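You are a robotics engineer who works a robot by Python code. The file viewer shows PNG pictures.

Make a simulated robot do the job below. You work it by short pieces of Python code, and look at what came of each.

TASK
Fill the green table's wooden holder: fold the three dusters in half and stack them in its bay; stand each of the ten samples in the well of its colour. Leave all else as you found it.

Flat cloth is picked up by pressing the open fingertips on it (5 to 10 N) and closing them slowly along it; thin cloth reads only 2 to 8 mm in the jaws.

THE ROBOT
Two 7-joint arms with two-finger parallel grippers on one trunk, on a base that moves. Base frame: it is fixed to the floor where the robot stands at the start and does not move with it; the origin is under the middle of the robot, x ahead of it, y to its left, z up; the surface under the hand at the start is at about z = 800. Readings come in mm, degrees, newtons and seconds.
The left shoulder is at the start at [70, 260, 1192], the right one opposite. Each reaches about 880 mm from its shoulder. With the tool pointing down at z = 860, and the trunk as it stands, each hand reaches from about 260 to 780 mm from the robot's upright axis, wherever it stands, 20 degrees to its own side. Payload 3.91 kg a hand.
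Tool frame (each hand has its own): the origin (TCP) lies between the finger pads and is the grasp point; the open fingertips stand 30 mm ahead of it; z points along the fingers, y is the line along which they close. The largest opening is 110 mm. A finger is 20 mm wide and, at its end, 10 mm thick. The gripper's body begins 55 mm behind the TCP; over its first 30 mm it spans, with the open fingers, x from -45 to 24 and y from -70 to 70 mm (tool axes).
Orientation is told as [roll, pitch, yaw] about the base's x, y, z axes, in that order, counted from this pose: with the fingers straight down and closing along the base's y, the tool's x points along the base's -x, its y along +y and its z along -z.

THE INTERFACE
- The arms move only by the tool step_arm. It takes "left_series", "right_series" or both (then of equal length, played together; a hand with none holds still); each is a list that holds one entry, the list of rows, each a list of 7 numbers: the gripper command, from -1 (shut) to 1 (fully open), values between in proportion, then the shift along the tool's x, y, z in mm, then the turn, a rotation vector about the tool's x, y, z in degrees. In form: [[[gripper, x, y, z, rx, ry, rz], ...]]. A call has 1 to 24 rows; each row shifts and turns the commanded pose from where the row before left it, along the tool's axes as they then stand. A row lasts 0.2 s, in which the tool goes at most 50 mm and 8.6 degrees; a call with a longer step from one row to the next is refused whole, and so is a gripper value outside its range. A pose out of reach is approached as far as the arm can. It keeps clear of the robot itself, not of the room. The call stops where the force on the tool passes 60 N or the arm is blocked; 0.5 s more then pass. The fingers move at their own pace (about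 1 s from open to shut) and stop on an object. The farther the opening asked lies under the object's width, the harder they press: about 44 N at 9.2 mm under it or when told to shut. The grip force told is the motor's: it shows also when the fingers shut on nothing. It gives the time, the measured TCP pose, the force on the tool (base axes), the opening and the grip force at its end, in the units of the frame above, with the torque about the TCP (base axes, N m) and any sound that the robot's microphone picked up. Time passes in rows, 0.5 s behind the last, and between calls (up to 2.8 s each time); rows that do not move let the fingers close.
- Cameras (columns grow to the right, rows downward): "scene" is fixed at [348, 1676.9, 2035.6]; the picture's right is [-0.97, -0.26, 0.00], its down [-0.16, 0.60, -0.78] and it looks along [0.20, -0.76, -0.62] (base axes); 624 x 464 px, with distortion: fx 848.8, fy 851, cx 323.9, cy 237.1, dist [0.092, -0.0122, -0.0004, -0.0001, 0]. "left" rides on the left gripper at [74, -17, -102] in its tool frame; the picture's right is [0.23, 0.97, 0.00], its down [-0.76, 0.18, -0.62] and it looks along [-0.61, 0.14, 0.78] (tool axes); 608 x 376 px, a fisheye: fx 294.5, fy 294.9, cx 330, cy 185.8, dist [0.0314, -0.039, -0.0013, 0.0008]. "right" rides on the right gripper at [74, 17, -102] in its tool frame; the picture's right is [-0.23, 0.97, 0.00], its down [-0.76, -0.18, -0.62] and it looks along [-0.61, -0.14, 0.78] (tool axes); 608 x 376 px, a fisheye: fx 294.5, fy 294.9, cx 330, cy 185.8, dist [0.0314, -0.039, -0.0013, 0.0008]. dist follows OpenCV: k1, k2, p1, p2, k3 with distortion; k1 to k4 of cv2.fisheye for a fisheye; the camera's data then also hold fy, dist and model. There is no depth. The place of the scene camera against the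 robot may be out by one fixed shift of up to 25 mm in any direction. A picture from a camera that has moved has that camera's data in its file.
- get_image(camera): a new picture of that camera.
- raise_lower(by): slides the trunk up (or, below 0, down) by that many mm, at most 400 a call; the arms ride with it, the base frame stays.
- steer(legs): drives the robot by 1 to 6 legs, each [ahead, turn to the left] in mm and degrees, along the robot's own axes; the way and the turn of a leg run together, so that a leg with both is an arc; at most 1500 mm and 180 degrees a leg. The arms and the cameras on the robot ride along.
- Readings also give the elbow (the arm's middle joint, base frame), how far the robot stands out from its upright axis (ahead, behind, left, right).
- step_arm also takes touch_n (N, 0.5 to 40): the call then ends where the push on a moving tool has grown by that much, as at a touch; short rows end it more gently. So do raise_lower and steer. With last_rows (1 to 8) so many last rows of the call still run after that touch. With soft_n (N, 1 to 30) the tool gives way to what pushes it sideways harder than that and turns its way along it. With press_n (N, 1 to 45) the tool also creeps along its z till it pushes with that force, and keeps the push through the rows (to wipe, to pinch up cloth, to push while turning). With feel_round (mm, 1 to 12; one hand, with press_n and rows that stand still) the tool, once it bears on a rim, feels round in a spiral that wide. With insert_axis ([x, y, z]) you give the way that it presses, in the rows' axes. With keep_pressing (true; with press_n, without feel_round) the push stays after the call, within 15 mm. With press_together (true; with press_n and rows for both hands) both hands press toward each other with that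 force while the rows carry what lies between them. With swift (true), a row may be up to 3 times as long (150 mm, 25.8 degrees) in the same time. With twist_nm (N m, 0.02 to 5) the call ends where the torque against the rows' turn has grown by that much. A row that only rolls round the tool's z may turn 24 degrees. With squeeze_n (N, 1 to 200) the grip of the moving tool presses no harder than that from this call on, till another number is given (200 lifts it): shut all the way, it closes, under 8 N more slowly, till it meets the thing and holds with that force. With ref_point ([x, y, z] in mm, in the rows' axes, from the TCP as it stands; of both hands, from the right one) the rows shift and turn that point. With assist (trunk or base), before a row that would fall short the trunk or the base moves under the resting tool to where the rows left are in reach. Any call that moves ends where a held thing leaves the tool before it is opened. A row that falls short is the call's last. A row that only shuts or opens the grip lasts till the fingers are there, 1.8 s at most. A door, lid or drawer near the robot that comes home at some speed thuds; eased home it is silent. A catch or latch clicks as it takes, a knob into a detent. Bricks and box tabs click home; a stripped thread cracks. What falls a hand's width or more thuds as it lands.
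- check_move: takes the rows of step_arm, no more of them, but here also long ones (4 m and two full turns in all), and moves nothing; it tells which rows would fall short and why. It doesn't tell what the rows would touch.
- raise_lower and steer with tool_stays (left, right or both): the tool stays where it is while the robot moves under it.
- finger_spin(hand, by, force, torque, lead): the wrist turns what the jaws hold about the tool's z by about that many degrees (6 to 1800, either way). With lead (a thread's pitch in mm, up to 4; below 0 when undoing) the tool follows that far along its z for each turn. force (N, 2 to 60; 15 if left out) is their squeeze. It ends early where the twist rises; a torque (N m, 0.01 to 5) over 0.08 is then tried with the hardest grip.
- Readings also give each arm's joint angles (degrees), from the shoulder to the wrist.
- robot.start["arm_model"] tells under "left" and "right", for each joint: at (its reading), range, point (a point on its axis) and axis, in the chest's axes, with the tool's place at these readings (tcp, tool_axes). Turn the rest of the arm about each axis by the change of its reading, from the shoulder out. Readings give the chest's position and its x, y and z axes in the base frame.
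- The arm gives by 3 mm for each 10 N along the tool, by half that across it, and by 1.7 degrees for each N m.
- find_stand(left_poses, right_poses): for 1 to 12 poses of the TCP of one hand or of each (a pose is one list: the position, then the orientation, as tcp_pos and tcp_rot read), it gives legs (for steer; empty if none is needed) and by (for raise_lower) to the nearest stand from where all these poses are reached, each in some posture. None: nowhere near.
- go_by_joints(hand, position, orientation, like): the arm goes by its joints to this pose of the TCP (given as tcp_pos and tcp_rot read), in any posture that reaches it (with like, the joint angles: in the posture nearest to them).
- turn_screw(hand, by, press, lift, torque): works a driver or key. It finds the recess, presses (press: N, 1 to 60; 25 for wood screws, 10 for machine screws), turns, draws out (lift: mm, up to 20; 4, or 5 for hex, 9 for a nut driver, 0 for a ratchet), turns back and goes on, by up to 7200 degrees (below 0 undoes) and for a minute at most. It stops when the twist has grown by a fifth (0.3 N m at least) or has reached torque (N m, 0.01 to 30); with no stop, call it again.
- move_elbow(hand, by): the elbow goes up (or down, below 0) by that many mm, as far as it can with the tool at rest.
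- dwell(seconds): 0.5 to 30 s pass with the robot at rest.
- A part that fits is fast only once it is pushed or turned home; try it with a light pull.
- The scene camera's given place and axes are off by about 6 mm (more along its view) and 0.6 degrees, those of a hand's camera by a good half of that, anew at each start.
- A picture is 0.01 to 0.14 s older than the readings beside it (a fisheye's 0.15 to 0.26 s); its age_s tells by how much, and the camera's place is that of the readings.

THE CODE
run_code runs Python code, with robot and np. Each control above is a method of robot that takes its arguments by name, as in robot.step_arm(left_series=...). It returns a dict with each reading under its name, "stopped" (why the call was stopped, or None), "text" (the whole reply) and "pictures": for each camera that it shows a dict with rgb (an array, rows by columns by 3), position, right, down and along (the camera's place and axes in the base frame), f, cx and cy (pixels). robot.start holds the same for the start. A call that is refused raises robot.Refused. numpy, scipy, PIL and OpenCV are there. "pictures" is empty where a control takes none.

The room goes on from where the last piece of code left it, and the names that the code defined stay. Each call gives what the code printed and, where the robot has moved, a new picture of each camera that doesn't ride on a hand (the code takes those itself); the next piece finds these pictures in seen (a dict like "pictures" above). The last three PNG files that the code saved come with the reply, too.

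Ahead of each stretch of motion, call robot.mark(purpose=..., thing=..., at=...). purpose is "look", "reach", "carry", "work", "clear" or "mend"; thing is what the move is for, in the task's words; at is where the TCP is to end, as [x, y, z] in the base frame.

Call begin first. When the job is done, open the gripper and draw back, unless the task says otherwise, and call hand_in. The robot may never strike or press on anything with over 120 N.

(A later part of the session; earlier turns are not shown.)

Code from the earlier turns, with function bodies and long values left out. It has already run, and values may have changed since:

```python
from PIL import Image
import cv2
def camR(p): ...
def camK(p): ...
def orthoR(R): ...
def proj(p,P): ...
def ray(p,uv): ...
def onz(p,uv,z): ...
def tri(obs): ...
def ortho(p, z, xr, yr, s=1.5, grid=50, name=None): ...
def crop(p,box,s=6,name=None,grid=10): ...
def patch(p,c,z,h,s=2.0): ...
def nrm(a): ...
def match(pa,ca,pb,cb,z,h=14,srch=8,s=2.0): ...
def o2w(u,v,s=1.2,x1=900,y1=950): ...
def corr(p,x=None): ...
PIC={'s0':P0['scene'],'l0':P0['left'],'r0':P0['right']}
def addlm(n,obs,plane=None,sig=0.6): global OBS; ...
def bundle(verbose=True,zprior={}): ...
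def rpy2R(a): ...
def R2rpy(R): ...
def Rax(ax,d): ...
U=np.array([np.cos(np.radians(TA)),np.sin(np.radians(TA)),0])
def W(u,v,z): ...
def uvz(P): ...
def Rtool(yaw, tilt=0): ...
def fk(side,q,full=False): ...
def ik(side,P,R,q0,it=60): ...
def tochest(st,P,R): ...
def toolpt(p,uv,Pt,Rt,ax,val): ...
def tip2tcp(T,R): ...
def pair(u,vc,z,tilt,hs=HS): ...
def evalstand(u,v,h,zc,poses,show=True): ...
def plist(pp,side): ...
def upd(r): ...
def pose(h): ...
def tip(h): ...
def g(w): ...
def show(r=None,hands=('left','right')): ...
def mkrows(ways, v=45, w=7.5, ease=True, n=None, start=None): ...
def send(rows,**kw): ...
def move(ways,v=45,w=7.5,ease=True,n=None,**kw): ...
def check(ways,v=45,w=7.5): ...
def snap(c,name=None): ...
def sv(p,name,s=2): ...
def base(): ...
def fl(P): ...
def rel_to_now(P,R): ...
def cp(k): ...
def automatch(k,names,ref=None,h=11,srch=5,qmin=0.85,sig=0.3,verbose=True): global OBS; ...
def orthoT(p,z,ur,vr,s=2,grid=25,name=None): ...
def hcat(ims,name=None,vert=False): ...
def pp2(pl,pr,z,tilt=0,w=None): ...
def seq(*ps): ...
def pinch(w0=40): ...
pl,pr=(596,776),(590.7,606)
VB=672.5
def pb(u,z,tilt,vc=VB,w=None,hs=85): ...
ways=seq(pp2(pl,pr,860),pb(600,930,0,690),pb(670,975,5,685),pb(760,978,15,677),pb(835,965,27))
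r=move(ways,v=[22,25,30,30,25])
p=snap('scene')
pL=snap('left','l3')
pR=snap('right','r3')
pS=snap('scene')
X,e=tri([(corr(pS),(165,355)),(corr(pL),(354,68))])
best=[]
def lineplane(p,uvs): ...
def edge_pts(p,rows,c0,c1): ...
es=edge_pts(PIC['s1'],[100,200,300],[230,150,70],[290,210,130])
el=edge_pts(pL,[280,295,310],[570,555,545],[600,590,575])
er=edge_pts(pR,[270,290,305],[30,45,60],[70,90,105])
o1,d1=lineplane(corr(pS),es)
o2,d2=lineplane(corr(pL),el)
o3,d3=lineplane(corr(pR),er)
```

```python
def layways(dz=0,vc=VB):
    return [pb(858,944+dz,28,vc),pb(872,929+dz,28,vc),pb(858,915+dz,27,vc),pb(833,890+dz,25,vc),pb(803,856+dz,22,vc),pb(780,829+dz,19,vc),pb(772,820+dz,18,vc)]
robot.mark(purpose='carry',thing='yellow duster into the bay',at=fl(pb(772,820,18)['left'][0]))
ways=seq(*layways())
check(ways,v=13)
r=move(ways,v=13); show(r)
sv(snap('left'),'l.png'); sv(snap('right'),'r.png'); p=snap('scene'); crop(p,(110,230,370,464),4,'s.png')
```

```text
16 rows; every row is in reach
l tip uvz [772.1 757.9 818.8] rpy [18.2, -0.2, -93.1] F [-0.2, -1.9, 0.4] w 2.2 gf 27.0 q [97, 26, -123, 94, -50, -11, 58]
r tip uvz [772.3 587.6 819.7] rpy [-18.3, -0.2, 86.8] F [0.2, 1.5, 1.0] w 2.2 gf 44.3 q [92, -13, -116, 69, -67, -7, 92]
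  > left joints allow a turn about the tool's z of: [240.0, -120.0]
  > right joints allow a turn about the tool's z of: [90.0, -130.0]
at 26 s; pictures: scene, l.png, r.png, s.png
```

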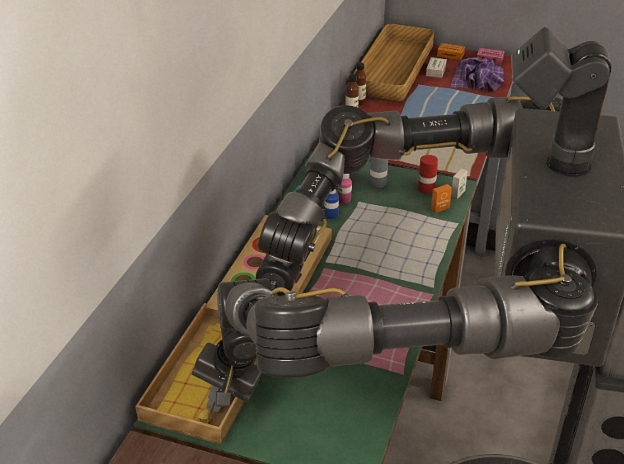

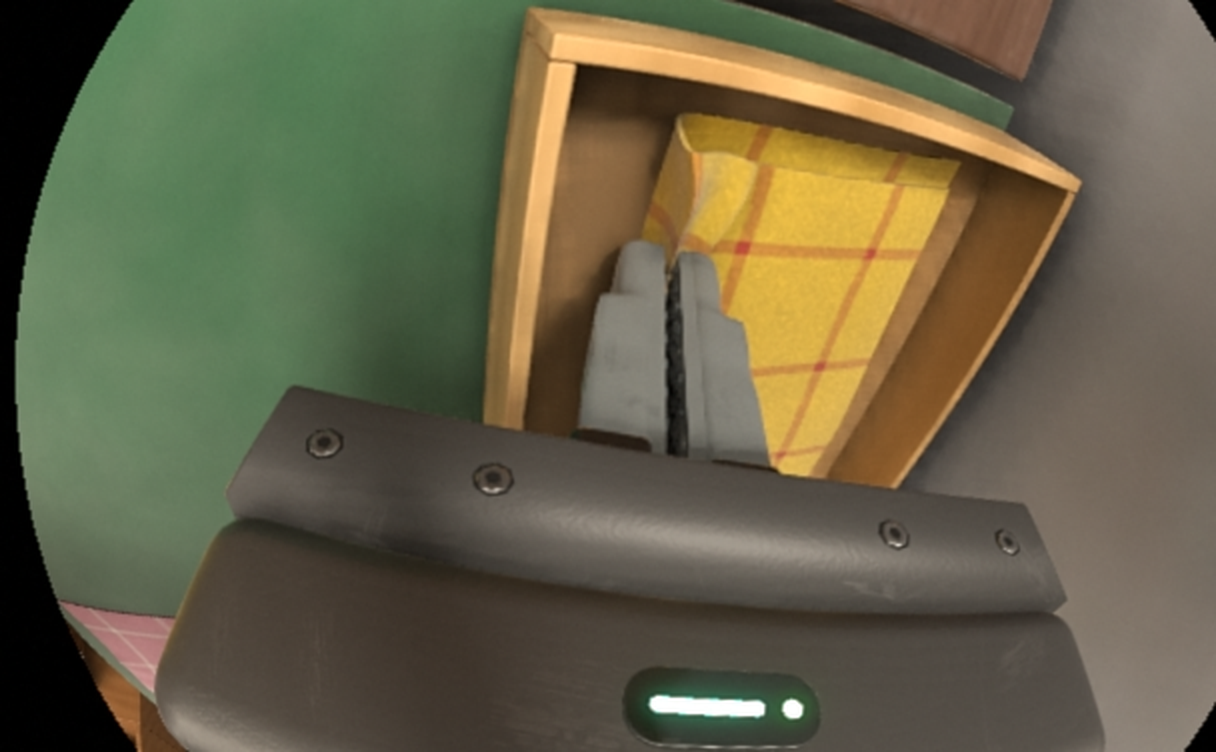

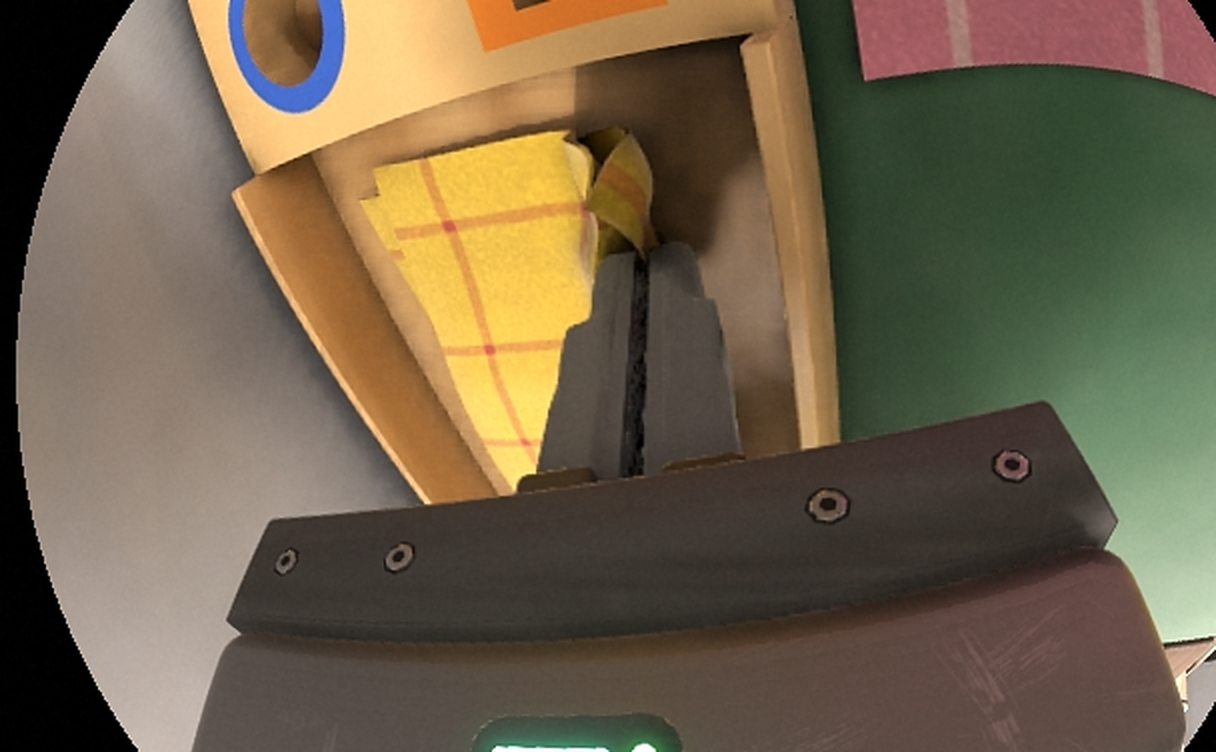

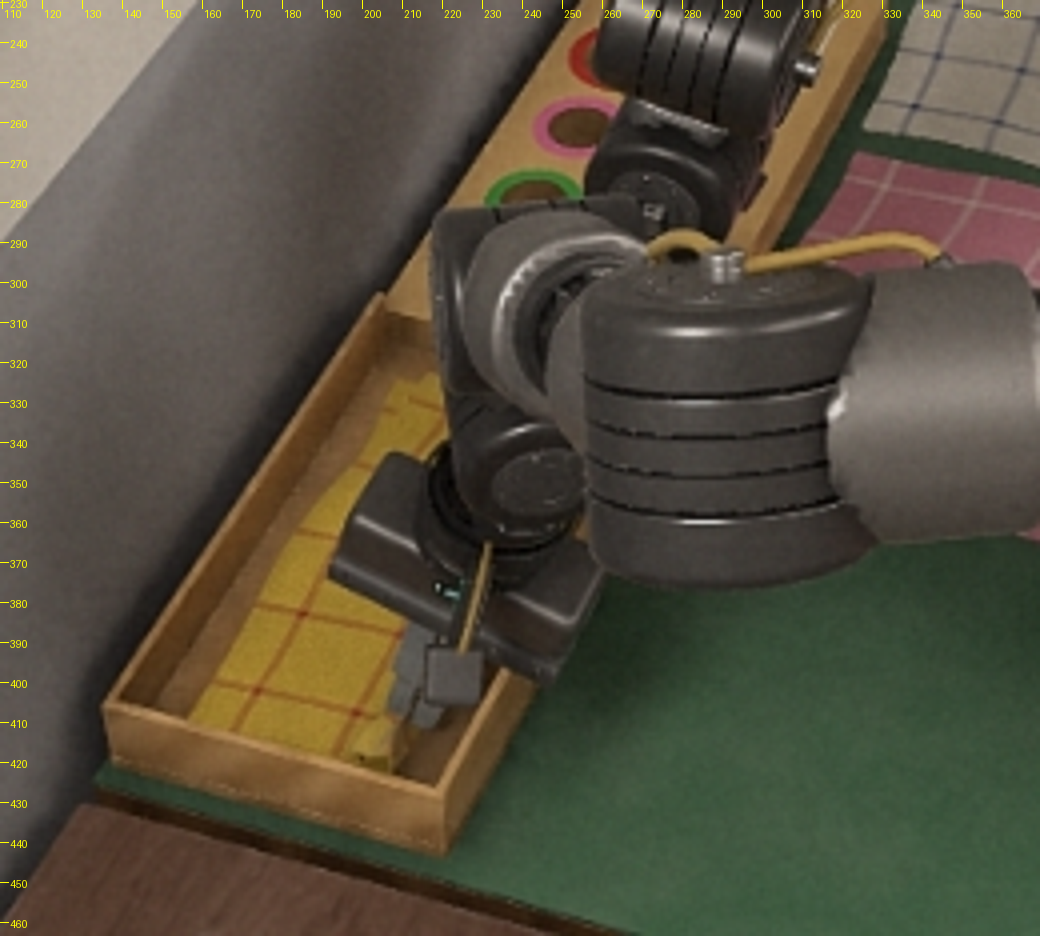

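```python
def cat(*rs): return {h:sum([r[h] for r in rs],[]) for h in rs[0]}
def endpose(tr): return {h:(t[0][-1],t[1][-1]) for h,t in tr.items()}
def still(w,n=1,hands=('left','right')): return {h:[[g(w),0,0,0,0,0,0]]*n for h in hands}
robot.mark(purpose='carry',thing='yellow duster into the bay',at=fl(pb(766.5,817,12)['left'][0]))
r1,tr=mkrows(seq(pb(766.5,817,12)),n=2)
r=send(cat(r1,still(14,1))); show(r)
robot.mark(purpose='clear',thing='yellow duster',at=fl(pb(700,915,5,600)['left'][0]))
ways=seq(pb(763,838,12,w=14),pb(755,870,10,w=14),pb(715,915,5,625,w=40))
r=move(ways,v=[14,25,40]); show(r)
pL=snap('left','l4'); pR=snap('right','r4'); pS=snap('scene')
sv(pL,'l.png'); sv(pR,'r.png'); crop(pS,(110,230,370,464),4,'s.png')
```

```text
l tip uvz [766.5 757.8 817. ] rpy [11.9, 0.3, -92.8] F [-0.1, 0.2, 0.0] w 14.2 gf 0.2 q [97, 23, -123, 89, -54, -3, 58]
r tip uvz [766.6 588.1 816.8] rpy [-12.1, 0.1, 86.9] F [0.1, -0.2, 0.3] w 14.2 gf 0.1 q [91, -13, -115, 64, -67, 0, 88]
  > left joints allow a turn about the tool's z of: [240.0, -120.0]
  > right joints allow a turn about the tool's z of: [90.0, -280.0]
l tip uvz [715.7 708.7 915.2] rpy [5.0, 0.1, -93.2] F [0.2, -0.2, -0.2] w 40.1 gf 0.2 q [109, 21, -118, 101, -65, 9, 70]
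r tip uvz [714.9 540.1 915.3] rpy [-4.8, 0.1, 86.9] F [0.0, -0.1, 0.2] w 40.1 gf 0.0 q [106, -3, -111, 88, -69, 12, 100]
  > left joints allow a turn about the tool's z of: [250.0, -100.0]
  > right joints allow a turn about the tool's z of: [70.0, -290.0]
at 34 s; pictures: scene, l.png, r.png, s.png
```

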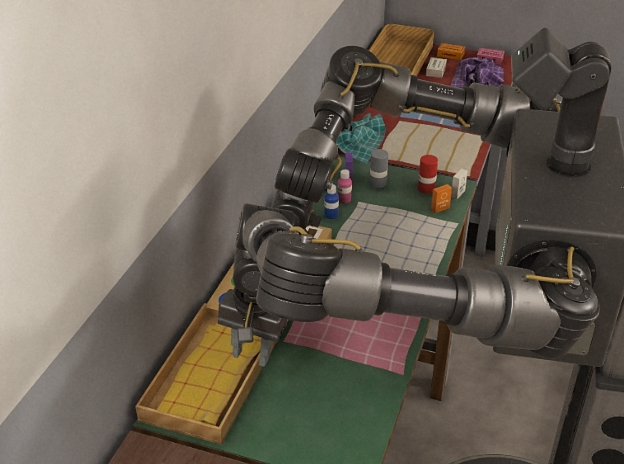

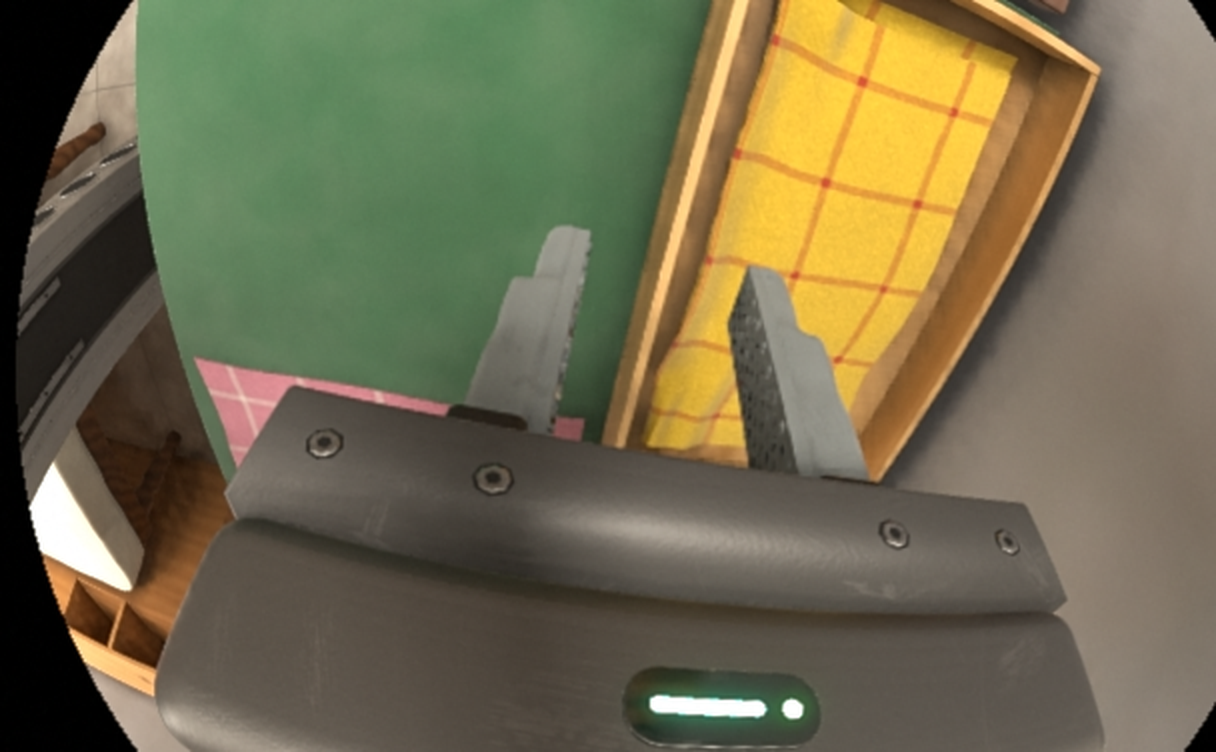

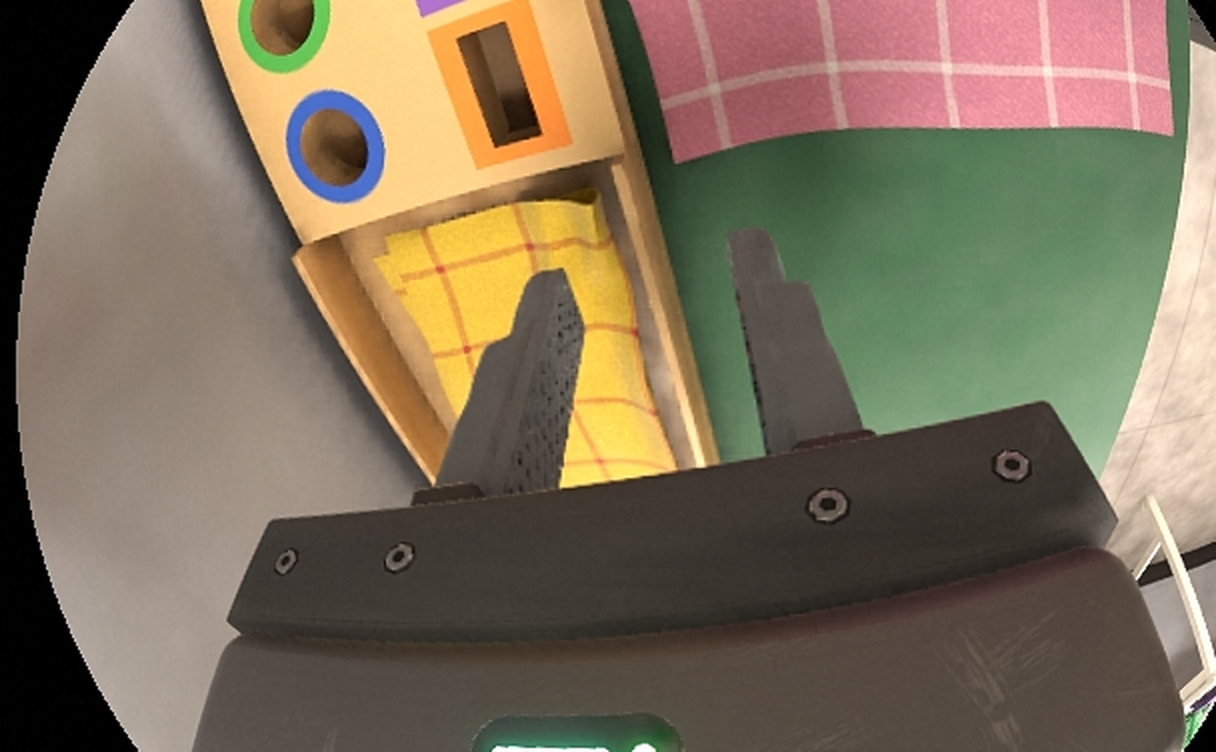

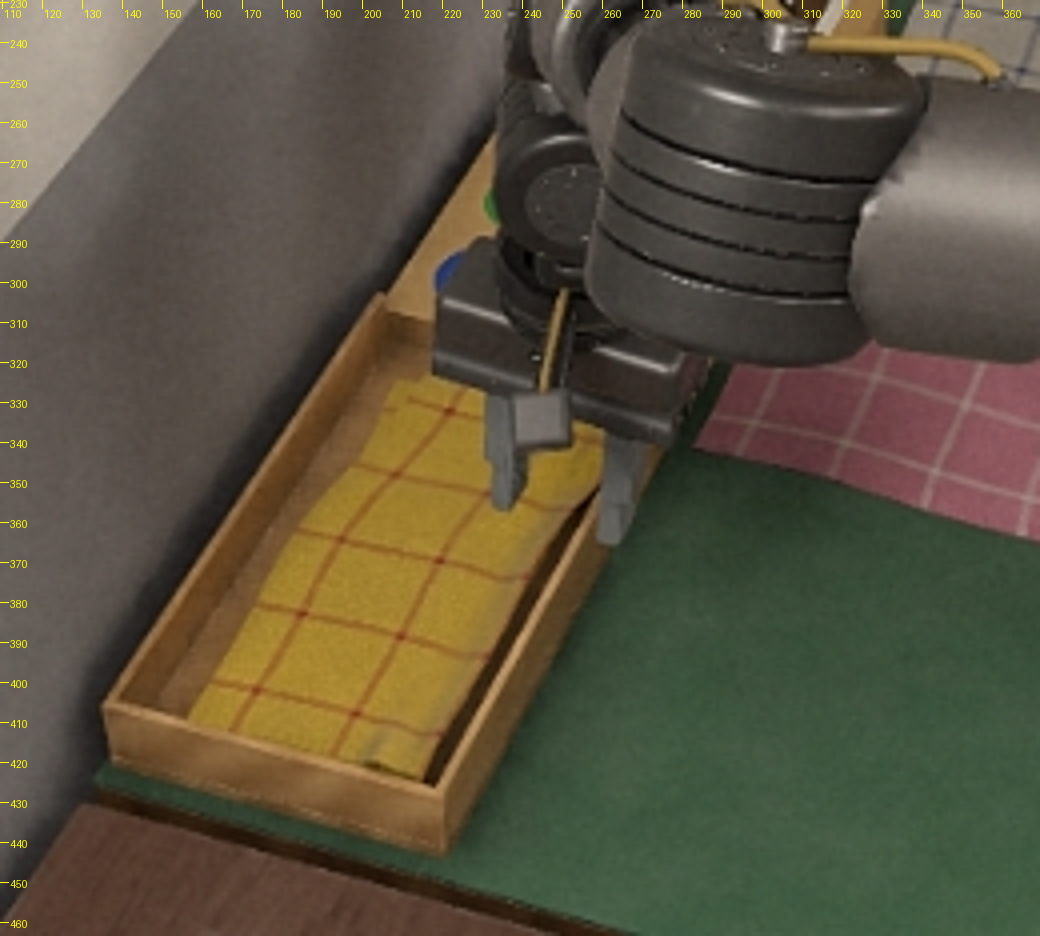

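```python
orthoT(corr(pS),810,(720,910),(510,830),3,name='o1.png')
pl,pr=(596.3,505),(590.8,335)
robot.mark(purpose='reach',thing='pink duster',at=fl(pp2(pl,pr,800)['left'][0]))
ways=seq(pb(630,895,1,480),pp2(pl,pr,838),pp2(pl,pr,802.5))
check(ways,v=[45,40,20])
r=move(ways,v=[45,40,20]); show(r)
if not r['stopped']:
    r=pinch(); show(r)
hcat([Image.fromarray(snap(c)['rgb']) for c in('left','right')],'lr.png')
```

```text
9 rows; every row is in reach
l tip uvz [596.4 506.8 803.2] rpy [0.1, -0.1, -93.0] F [0.1, -0.2, 0.0] w 40.1 gf 0.1 q [94, -6, -116, 104, -64, -2, 100]
r tip uvz [591.  334.3 802.8] rpy [0.2, 0.2, 86.9] F [-0.1, -0.1, 0.2] w 40.1 gf 0.0 q [93, 23, -118, 129, -67, -14, 111]
  > left joints allow a turn about the tool's z of: [270.0, -70.0]
  > right joints allow a turn about the tool's z of: [60.0, -280.0]
l tip uvz [595.5 505.8 800.9] rpy [0.2, -0.1, -93.1] F [0.6, -0.9, 6.1] w 2.0 gf 44.6 q [94, -6, -116, 104, -64, -2, 100]
r tip uvz [590.8 334.5 801.5] rpy [0.0, 0.0, 86.9] F [-0.4, -0.1, 6.0] w 1.9 gf 44.0 q [93, 24, -118, 129, -67, -15, 110]
  > left joints allow a turn about the tool's z of: [270.0, -70.0]
  > right joints allow a turn about the tool's z of: [60.0, -280.0]
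at 42 s; pictures: scene, o1.png, lr.png
```

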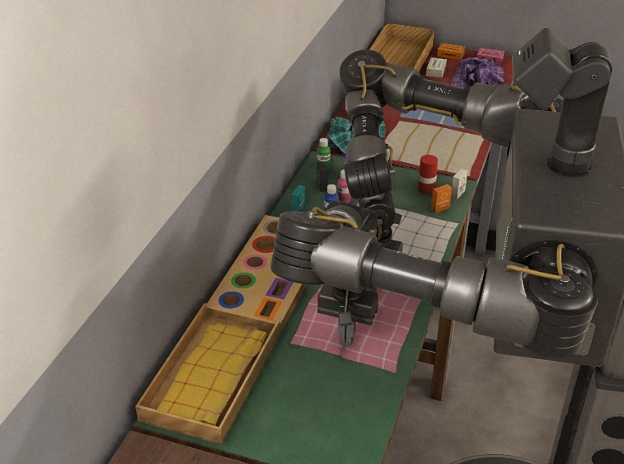

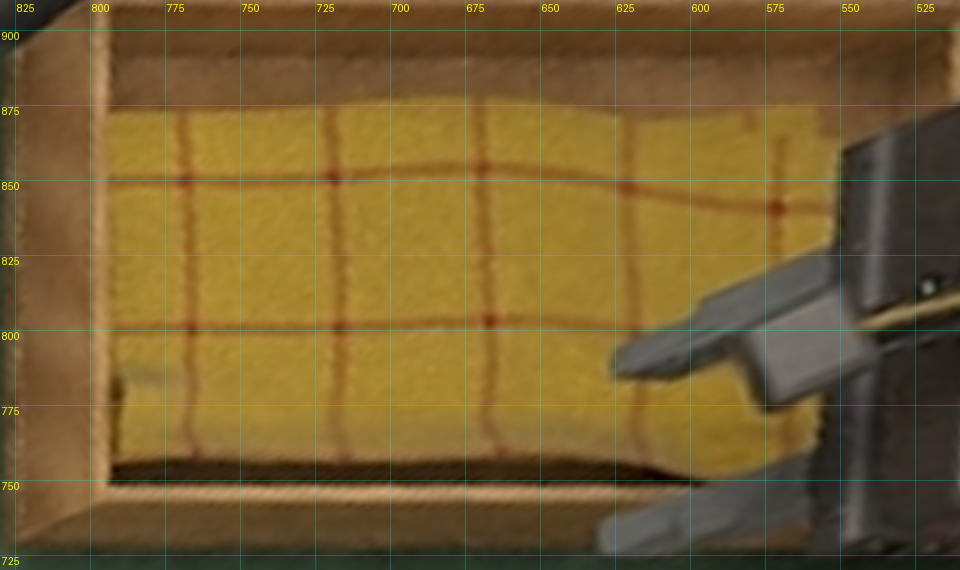

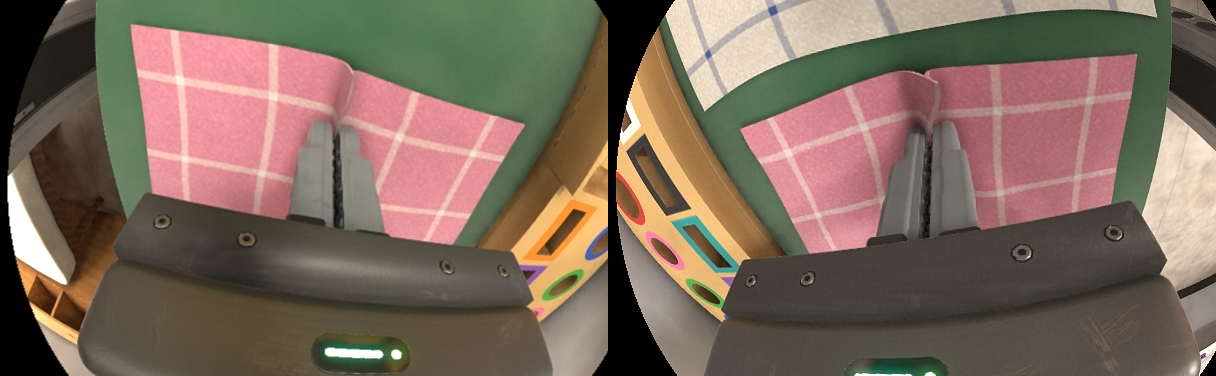

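```python
robot.mark(purpose='work',thing='pink duster: fold in half',at=fl(pb(600,930,0,425)['left'][0]))
ways=seq(pp2((595.5,505.5),(591,335),860),pb(600,930,0,425,hs=85.3),pb(660,978,5,500,hs=85.3),pb(760,980,15,620,hs=85.3),pb(838,966,27,hs=85.3))
vv=[22,25,38,40,28]
check(ways,v=vv)
r=move(ways,v=vv); show(r)
pL=snap('left'); pR=snap('right'); pS=snap('scene')
hcat([Image.fromarray(p['rgb']) for p in(pL,pR)],'lr.png'); crop(pS,(110,230,370,464),4,'s.png')
```

```text
17 rows; every row is in reach
l tip uvz [838.7 757.8 962.3] rpy [26.7, 0.2, -93.1] F [-0.1, -0.1, 0.0] w 2.0 gf 43.7 q [109, 26, -117, 90, -57, -5, 56]
r tip uvz [838.8 586.3 963.4] rpy [-26.8, 0.1, 86.8] F [0.2, -0.1, 0.5] w 2.0 gf 44.1 q [110, -14, -121, 68, -64, 4, 92]
  > left joints allow a turn about the tool's z of: [240.0, -120.0]
  > right joints allow a turn about the tool's z of: [90.0, -100.0]
at 47 s; pictures: scene, lr.png, s.png
```

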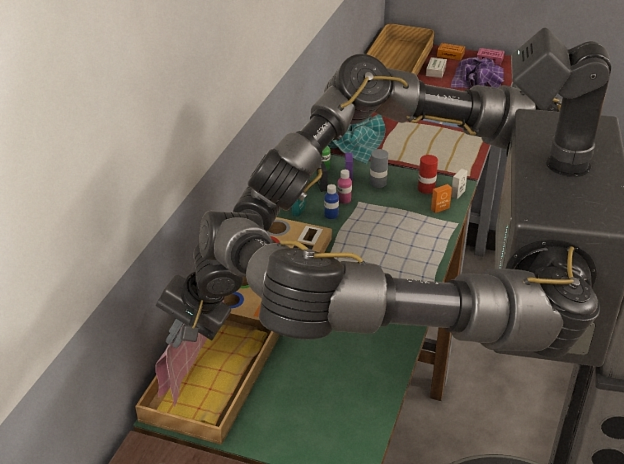

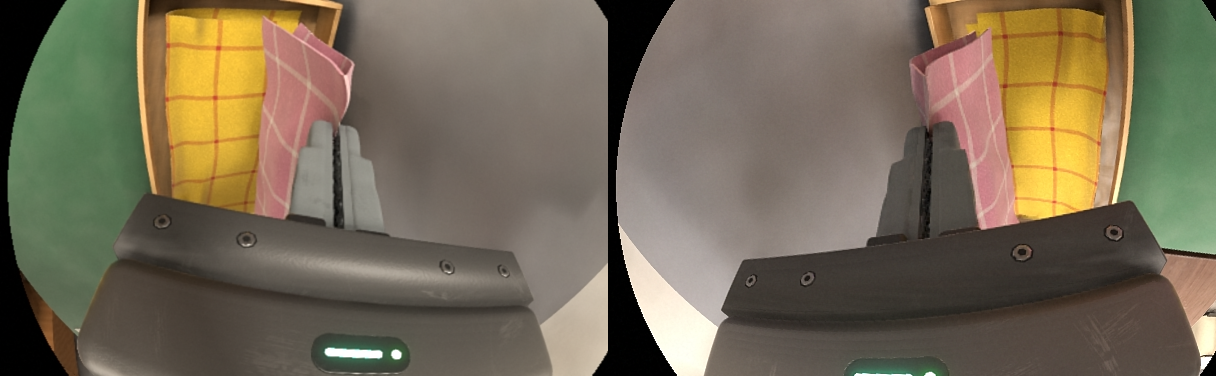

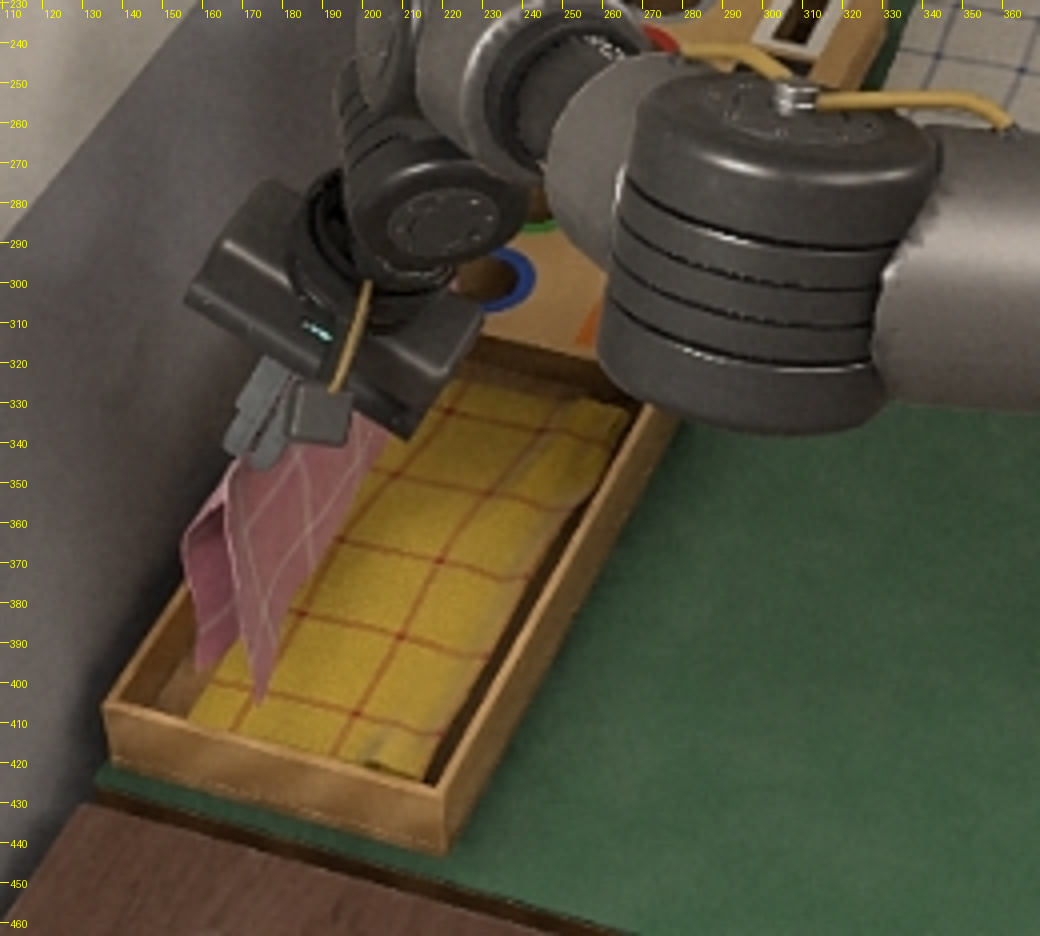

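```python
pL=snap('left'); pR=snap('right'); pS=snap('scene')
hcat([crop(pL,(240,0,370,130),5),crop(pR,(280,0,410,130),5)],'c1.png'); crop(pS,(140,330,220,420),8,'c2.png')
for a,b_ in [((174,405.5),(263,16)),((159,397.5),(300,23))]:
    X,e=tri([(corr(pS),a),(corr(pL),b_)]); print(uvz(X).round(1),e)
for uv in [(382,29),(367,31)]: print(uvz(onz(corr(pR),uv,848)))
```

```text
[829.2 800.6 844. ] [0.013740585660267488, 0.013740585660189415]
[858.  799.2 853. ] [0.5656673985911272, 0.5656673985914108]
[839.79444442 554.37812339 848.        ]
[852.45326393 554.8300488  848.        ]
at 48 s; pictures: c1.png, c2.png
```

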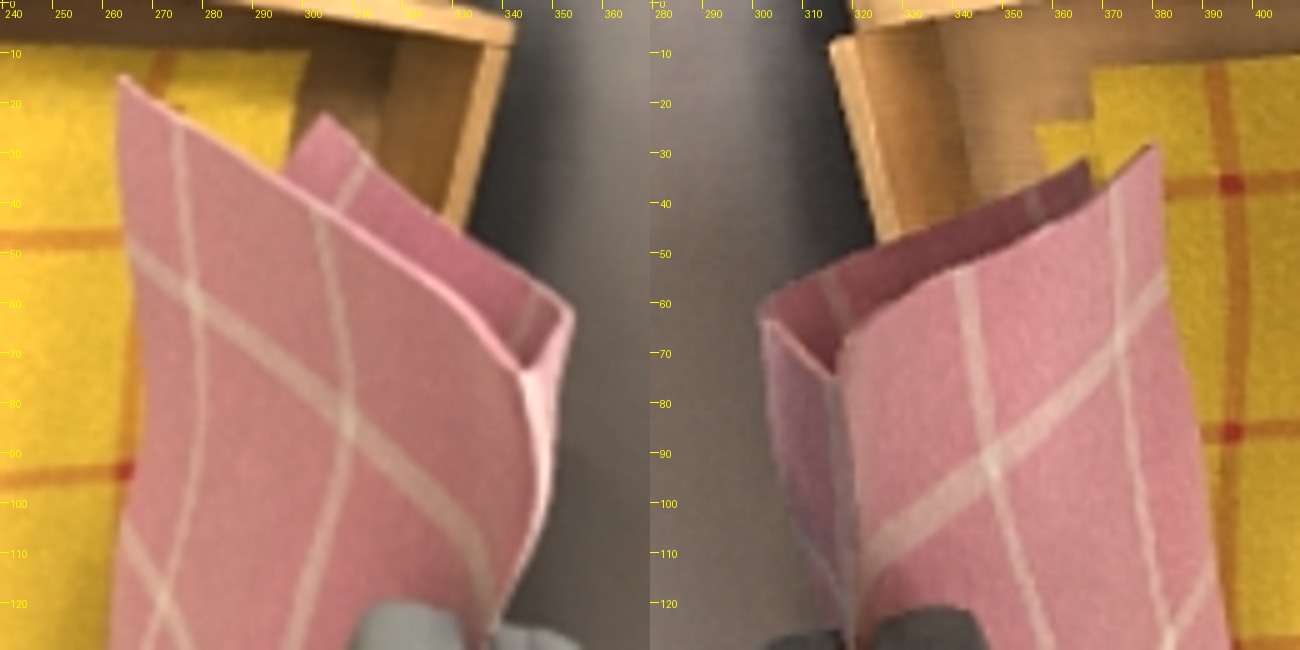

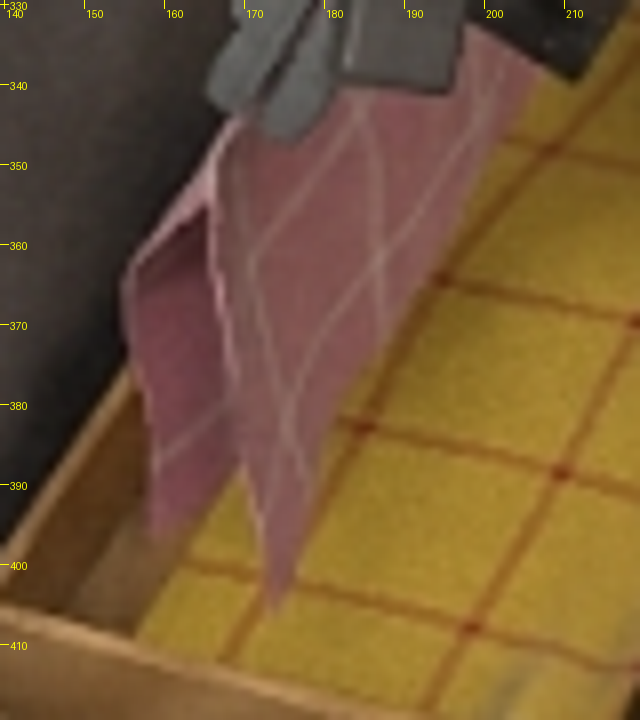

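```python
robot.mark(purpose='carry',thing='pink duster onto the stack in the bay',at=fl(pb(767,823,12)['left'][0]))
H=85.4
ways=seq(*[pb(*a,hs=H) for a in [(860,945,28),(880,934,28),(866,921,27),(838,896,25),(806,862,21),(781,835,16),(767,823,12)]])
check(ways,v=12)
r=move(ways,v=12); show(r)
pL=snap('left'); pR=snap('right'); pS=snap('scene')
sv(pL,'l.png'); sv(pR,'r.png'); crop(pS,(110,230,370,464),4,'s.png')
```

```text
18 rows; every row is in reach
l tip uvz [767.5 758.3 824. ] rpy [12.1, -0.3, -93.1] F [0.3, -0.1, -0.1] w 2.0 gf 44.2 q [97, 24, -121, 90, -55, -3, 57]
r tip uvz [766.6 587.  822.5] rpy [-12.1, 0.1, 86.9] F [0.1, 0.0, 0.3] w 1.9 gf 43.6 q [93, -13, -115, 65, -67, 1, 89]
  > left joints allow a turn about the tool's z of: [240.0, -120.0]
  > right joints allow a turn about the tool's z of: [90.0, -280.0]
at 53 s; pictures: scene, l.png, r.png, s.png
```

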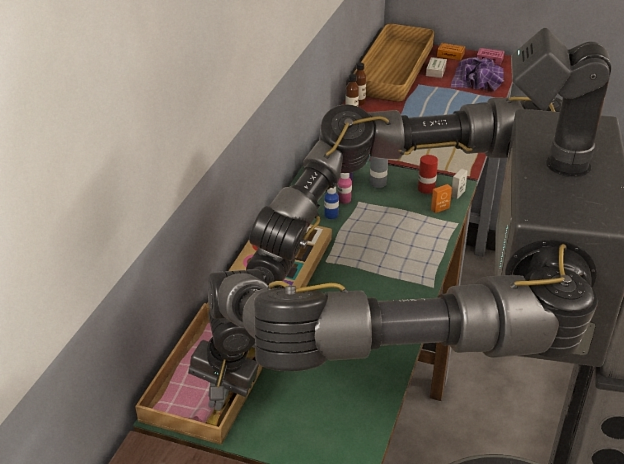

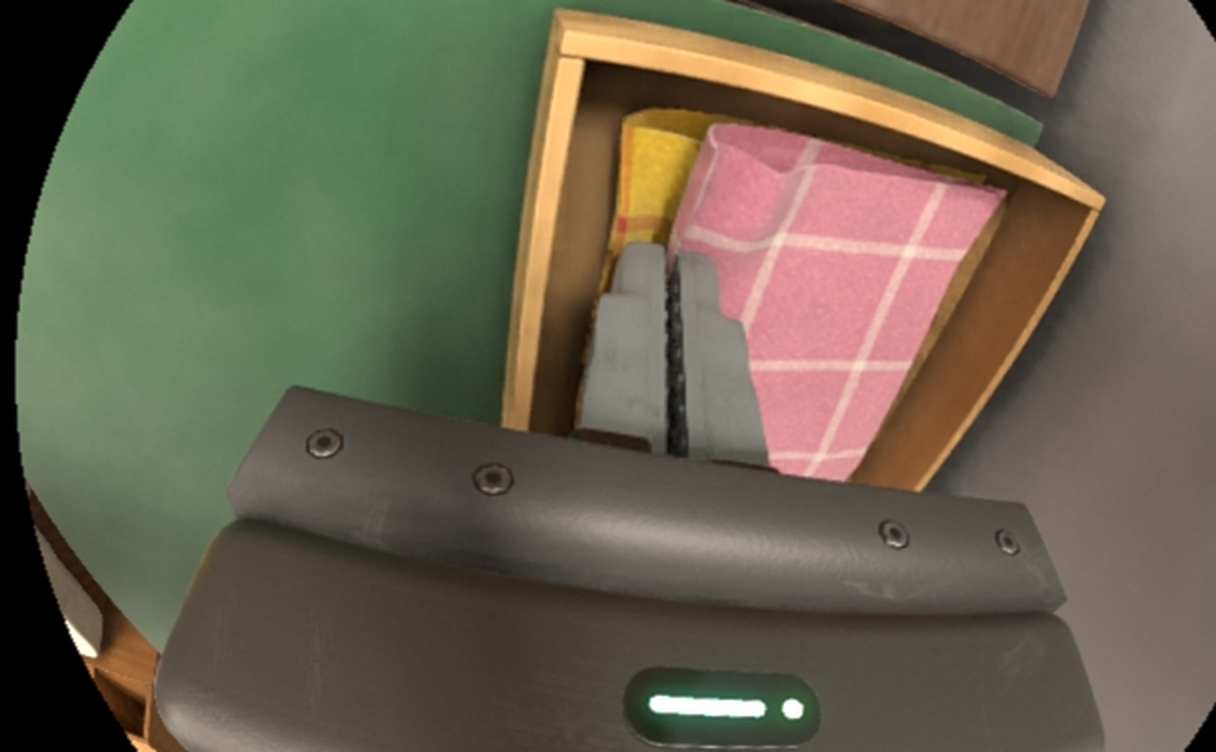

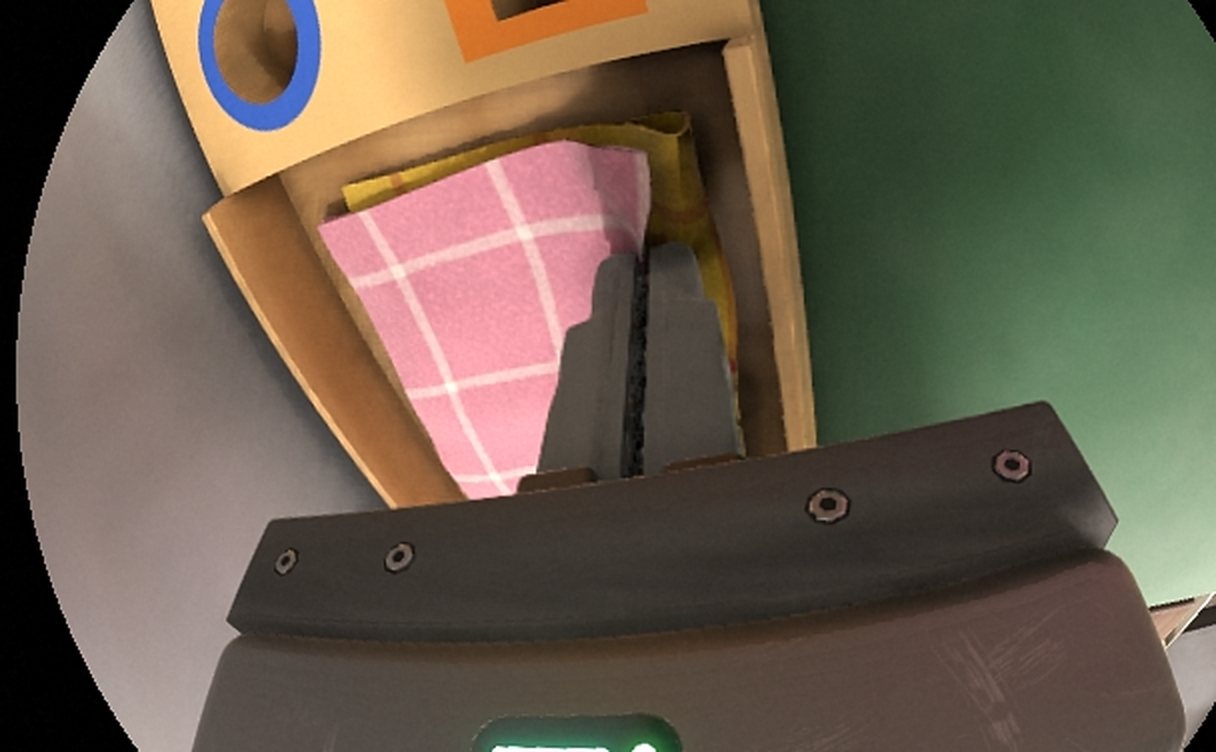

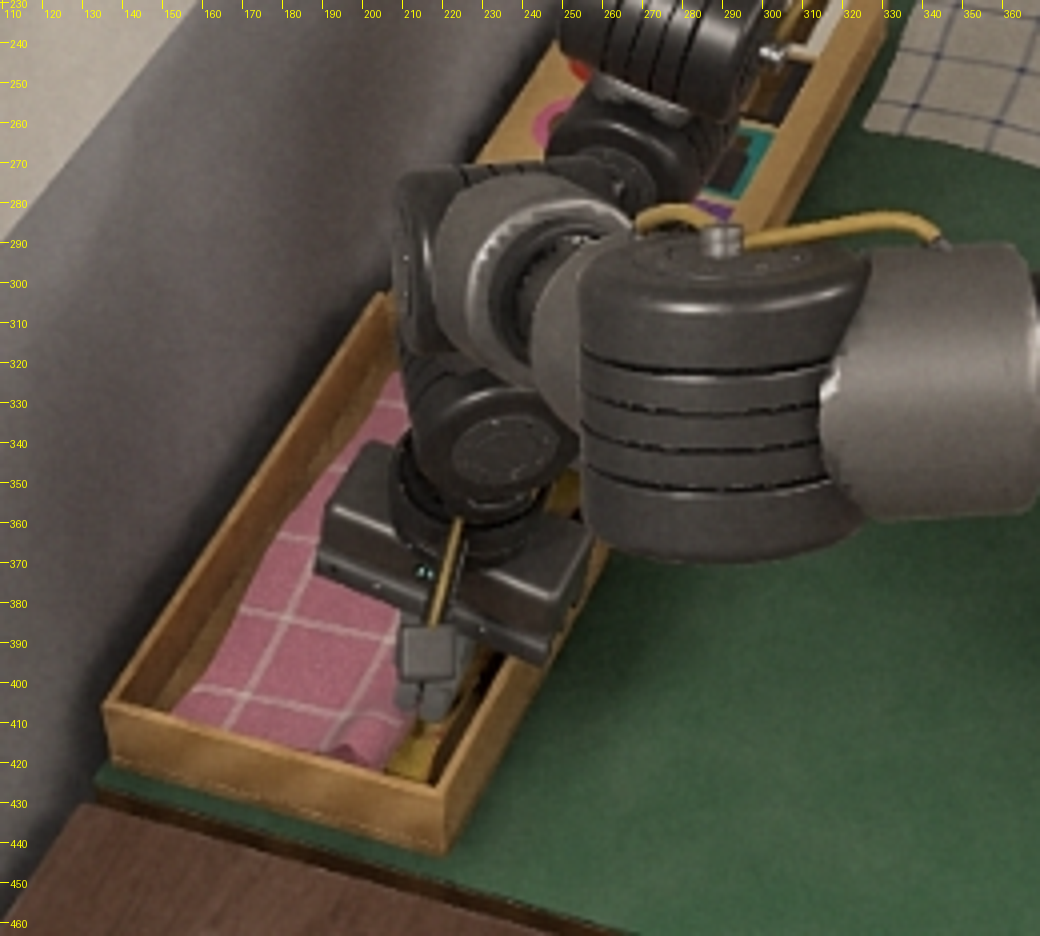

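```python
robot.mark(purpose='carry',thing='pink duster onto the stack in the bay',at=fl(pb(760,824,7)['left'][0]))
r1,tr=mkrows(seq(pb(760,824,7,hs=H)),n=2)
r=send(cat(r1,still(14,1))); show(r)
robot.mark(purpose='clear',thing='pink duster',at=fl(pb(700,930,5,600)['left'][0]))
ways=seq(pb(757.5,845,7,w=14),pb(750,877,6,w=14),pb(715,930,3,630,w=40))
r=move(ways,v=[14,25,40]); show(r)
pL=snap('left','l5'); pR=snap('right','r5'); pS=snap('scene')
sv(pL,'l.png'); sv(pR,'r.png'); crop(pS,(110,230,370,464),4,'s.png')
print(uvz(np.r_[base()[:2],0]),base())
bb=uvz(np.r_[base()[:2],0])
for hh in(-15,-21,-26): evalstand(bb[0],bb[1],hh,1191,{'W':pair(594,150,800,0)})
```

```text
l tip uvz [760.5 757.6 823. ] rpy [6.9, 0.1, -93.1] F [0.3, -0.1, 0.1] w 14.0 gf 0.0 q [97, 22, -121, 86, -58, 3, 56]
r tip uvz [760.3 587.5 824.3] rpy [-7.1, -0.1, 86.9] F [0.1, -0.1, 0.2] w 13.9 gf 0.1 q [92, -13, -115, 62, -68, 7, 85]
  > left joints allow a turn about the tool's z of: [240.0, -120.0]
  > right joints allow a turn about the tool's z of: [100.0, -280.0]
l tip uvz [714.1 715.4 929.4] rpy [3.1, -0.1, -93.0] F [-0.2, 0.1, -0.2] w 40.0 gf 0.0 q [109, 22, -116, 99, -68, 12, 68]
r tip uvz [715.5 544.7 929.6] rpy [-3.1, -0.2, 86.9] F [0.3, 0.3, 0.1] w 39.8 gf 0.1 q [107, -4, -111, 86, -69, 16, 98]
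  > left joints allow a turn about the tool's z of: [250.0, -100.0]
  > right joints allow a turn about the tool's z of: [80.0, -290.0]
[195.8505582  455.55799725   0.        ] [220.2 444.3   5.8]
W: l e=0,0 q=[89, -19, -110, 75, -71, 4, 110] el=[419, 112, -19] | r e=0,0 q=[91, 37, -113, 106, -68, -5, 52] el=[388, -467, -6] | 
W: l e=0,0 q=[90, -11, -111, 83, -70, 2, 116] el=[435, 157, -14] | r e=0,0 q=[91, 29, -113, 99, -68, -2, 49] el=[416, -416, -4] | 
W: l e=0,0 q=[90, -6, -111, 90, -69, 0, 121] el=[444, 195, -10] | r e=0,0 q=[91, 21, -113, 93, -67, 0, 46] el=[433, -370, -4] |
at 56 s; pictures: scene, l.png, r.png, s.png
```

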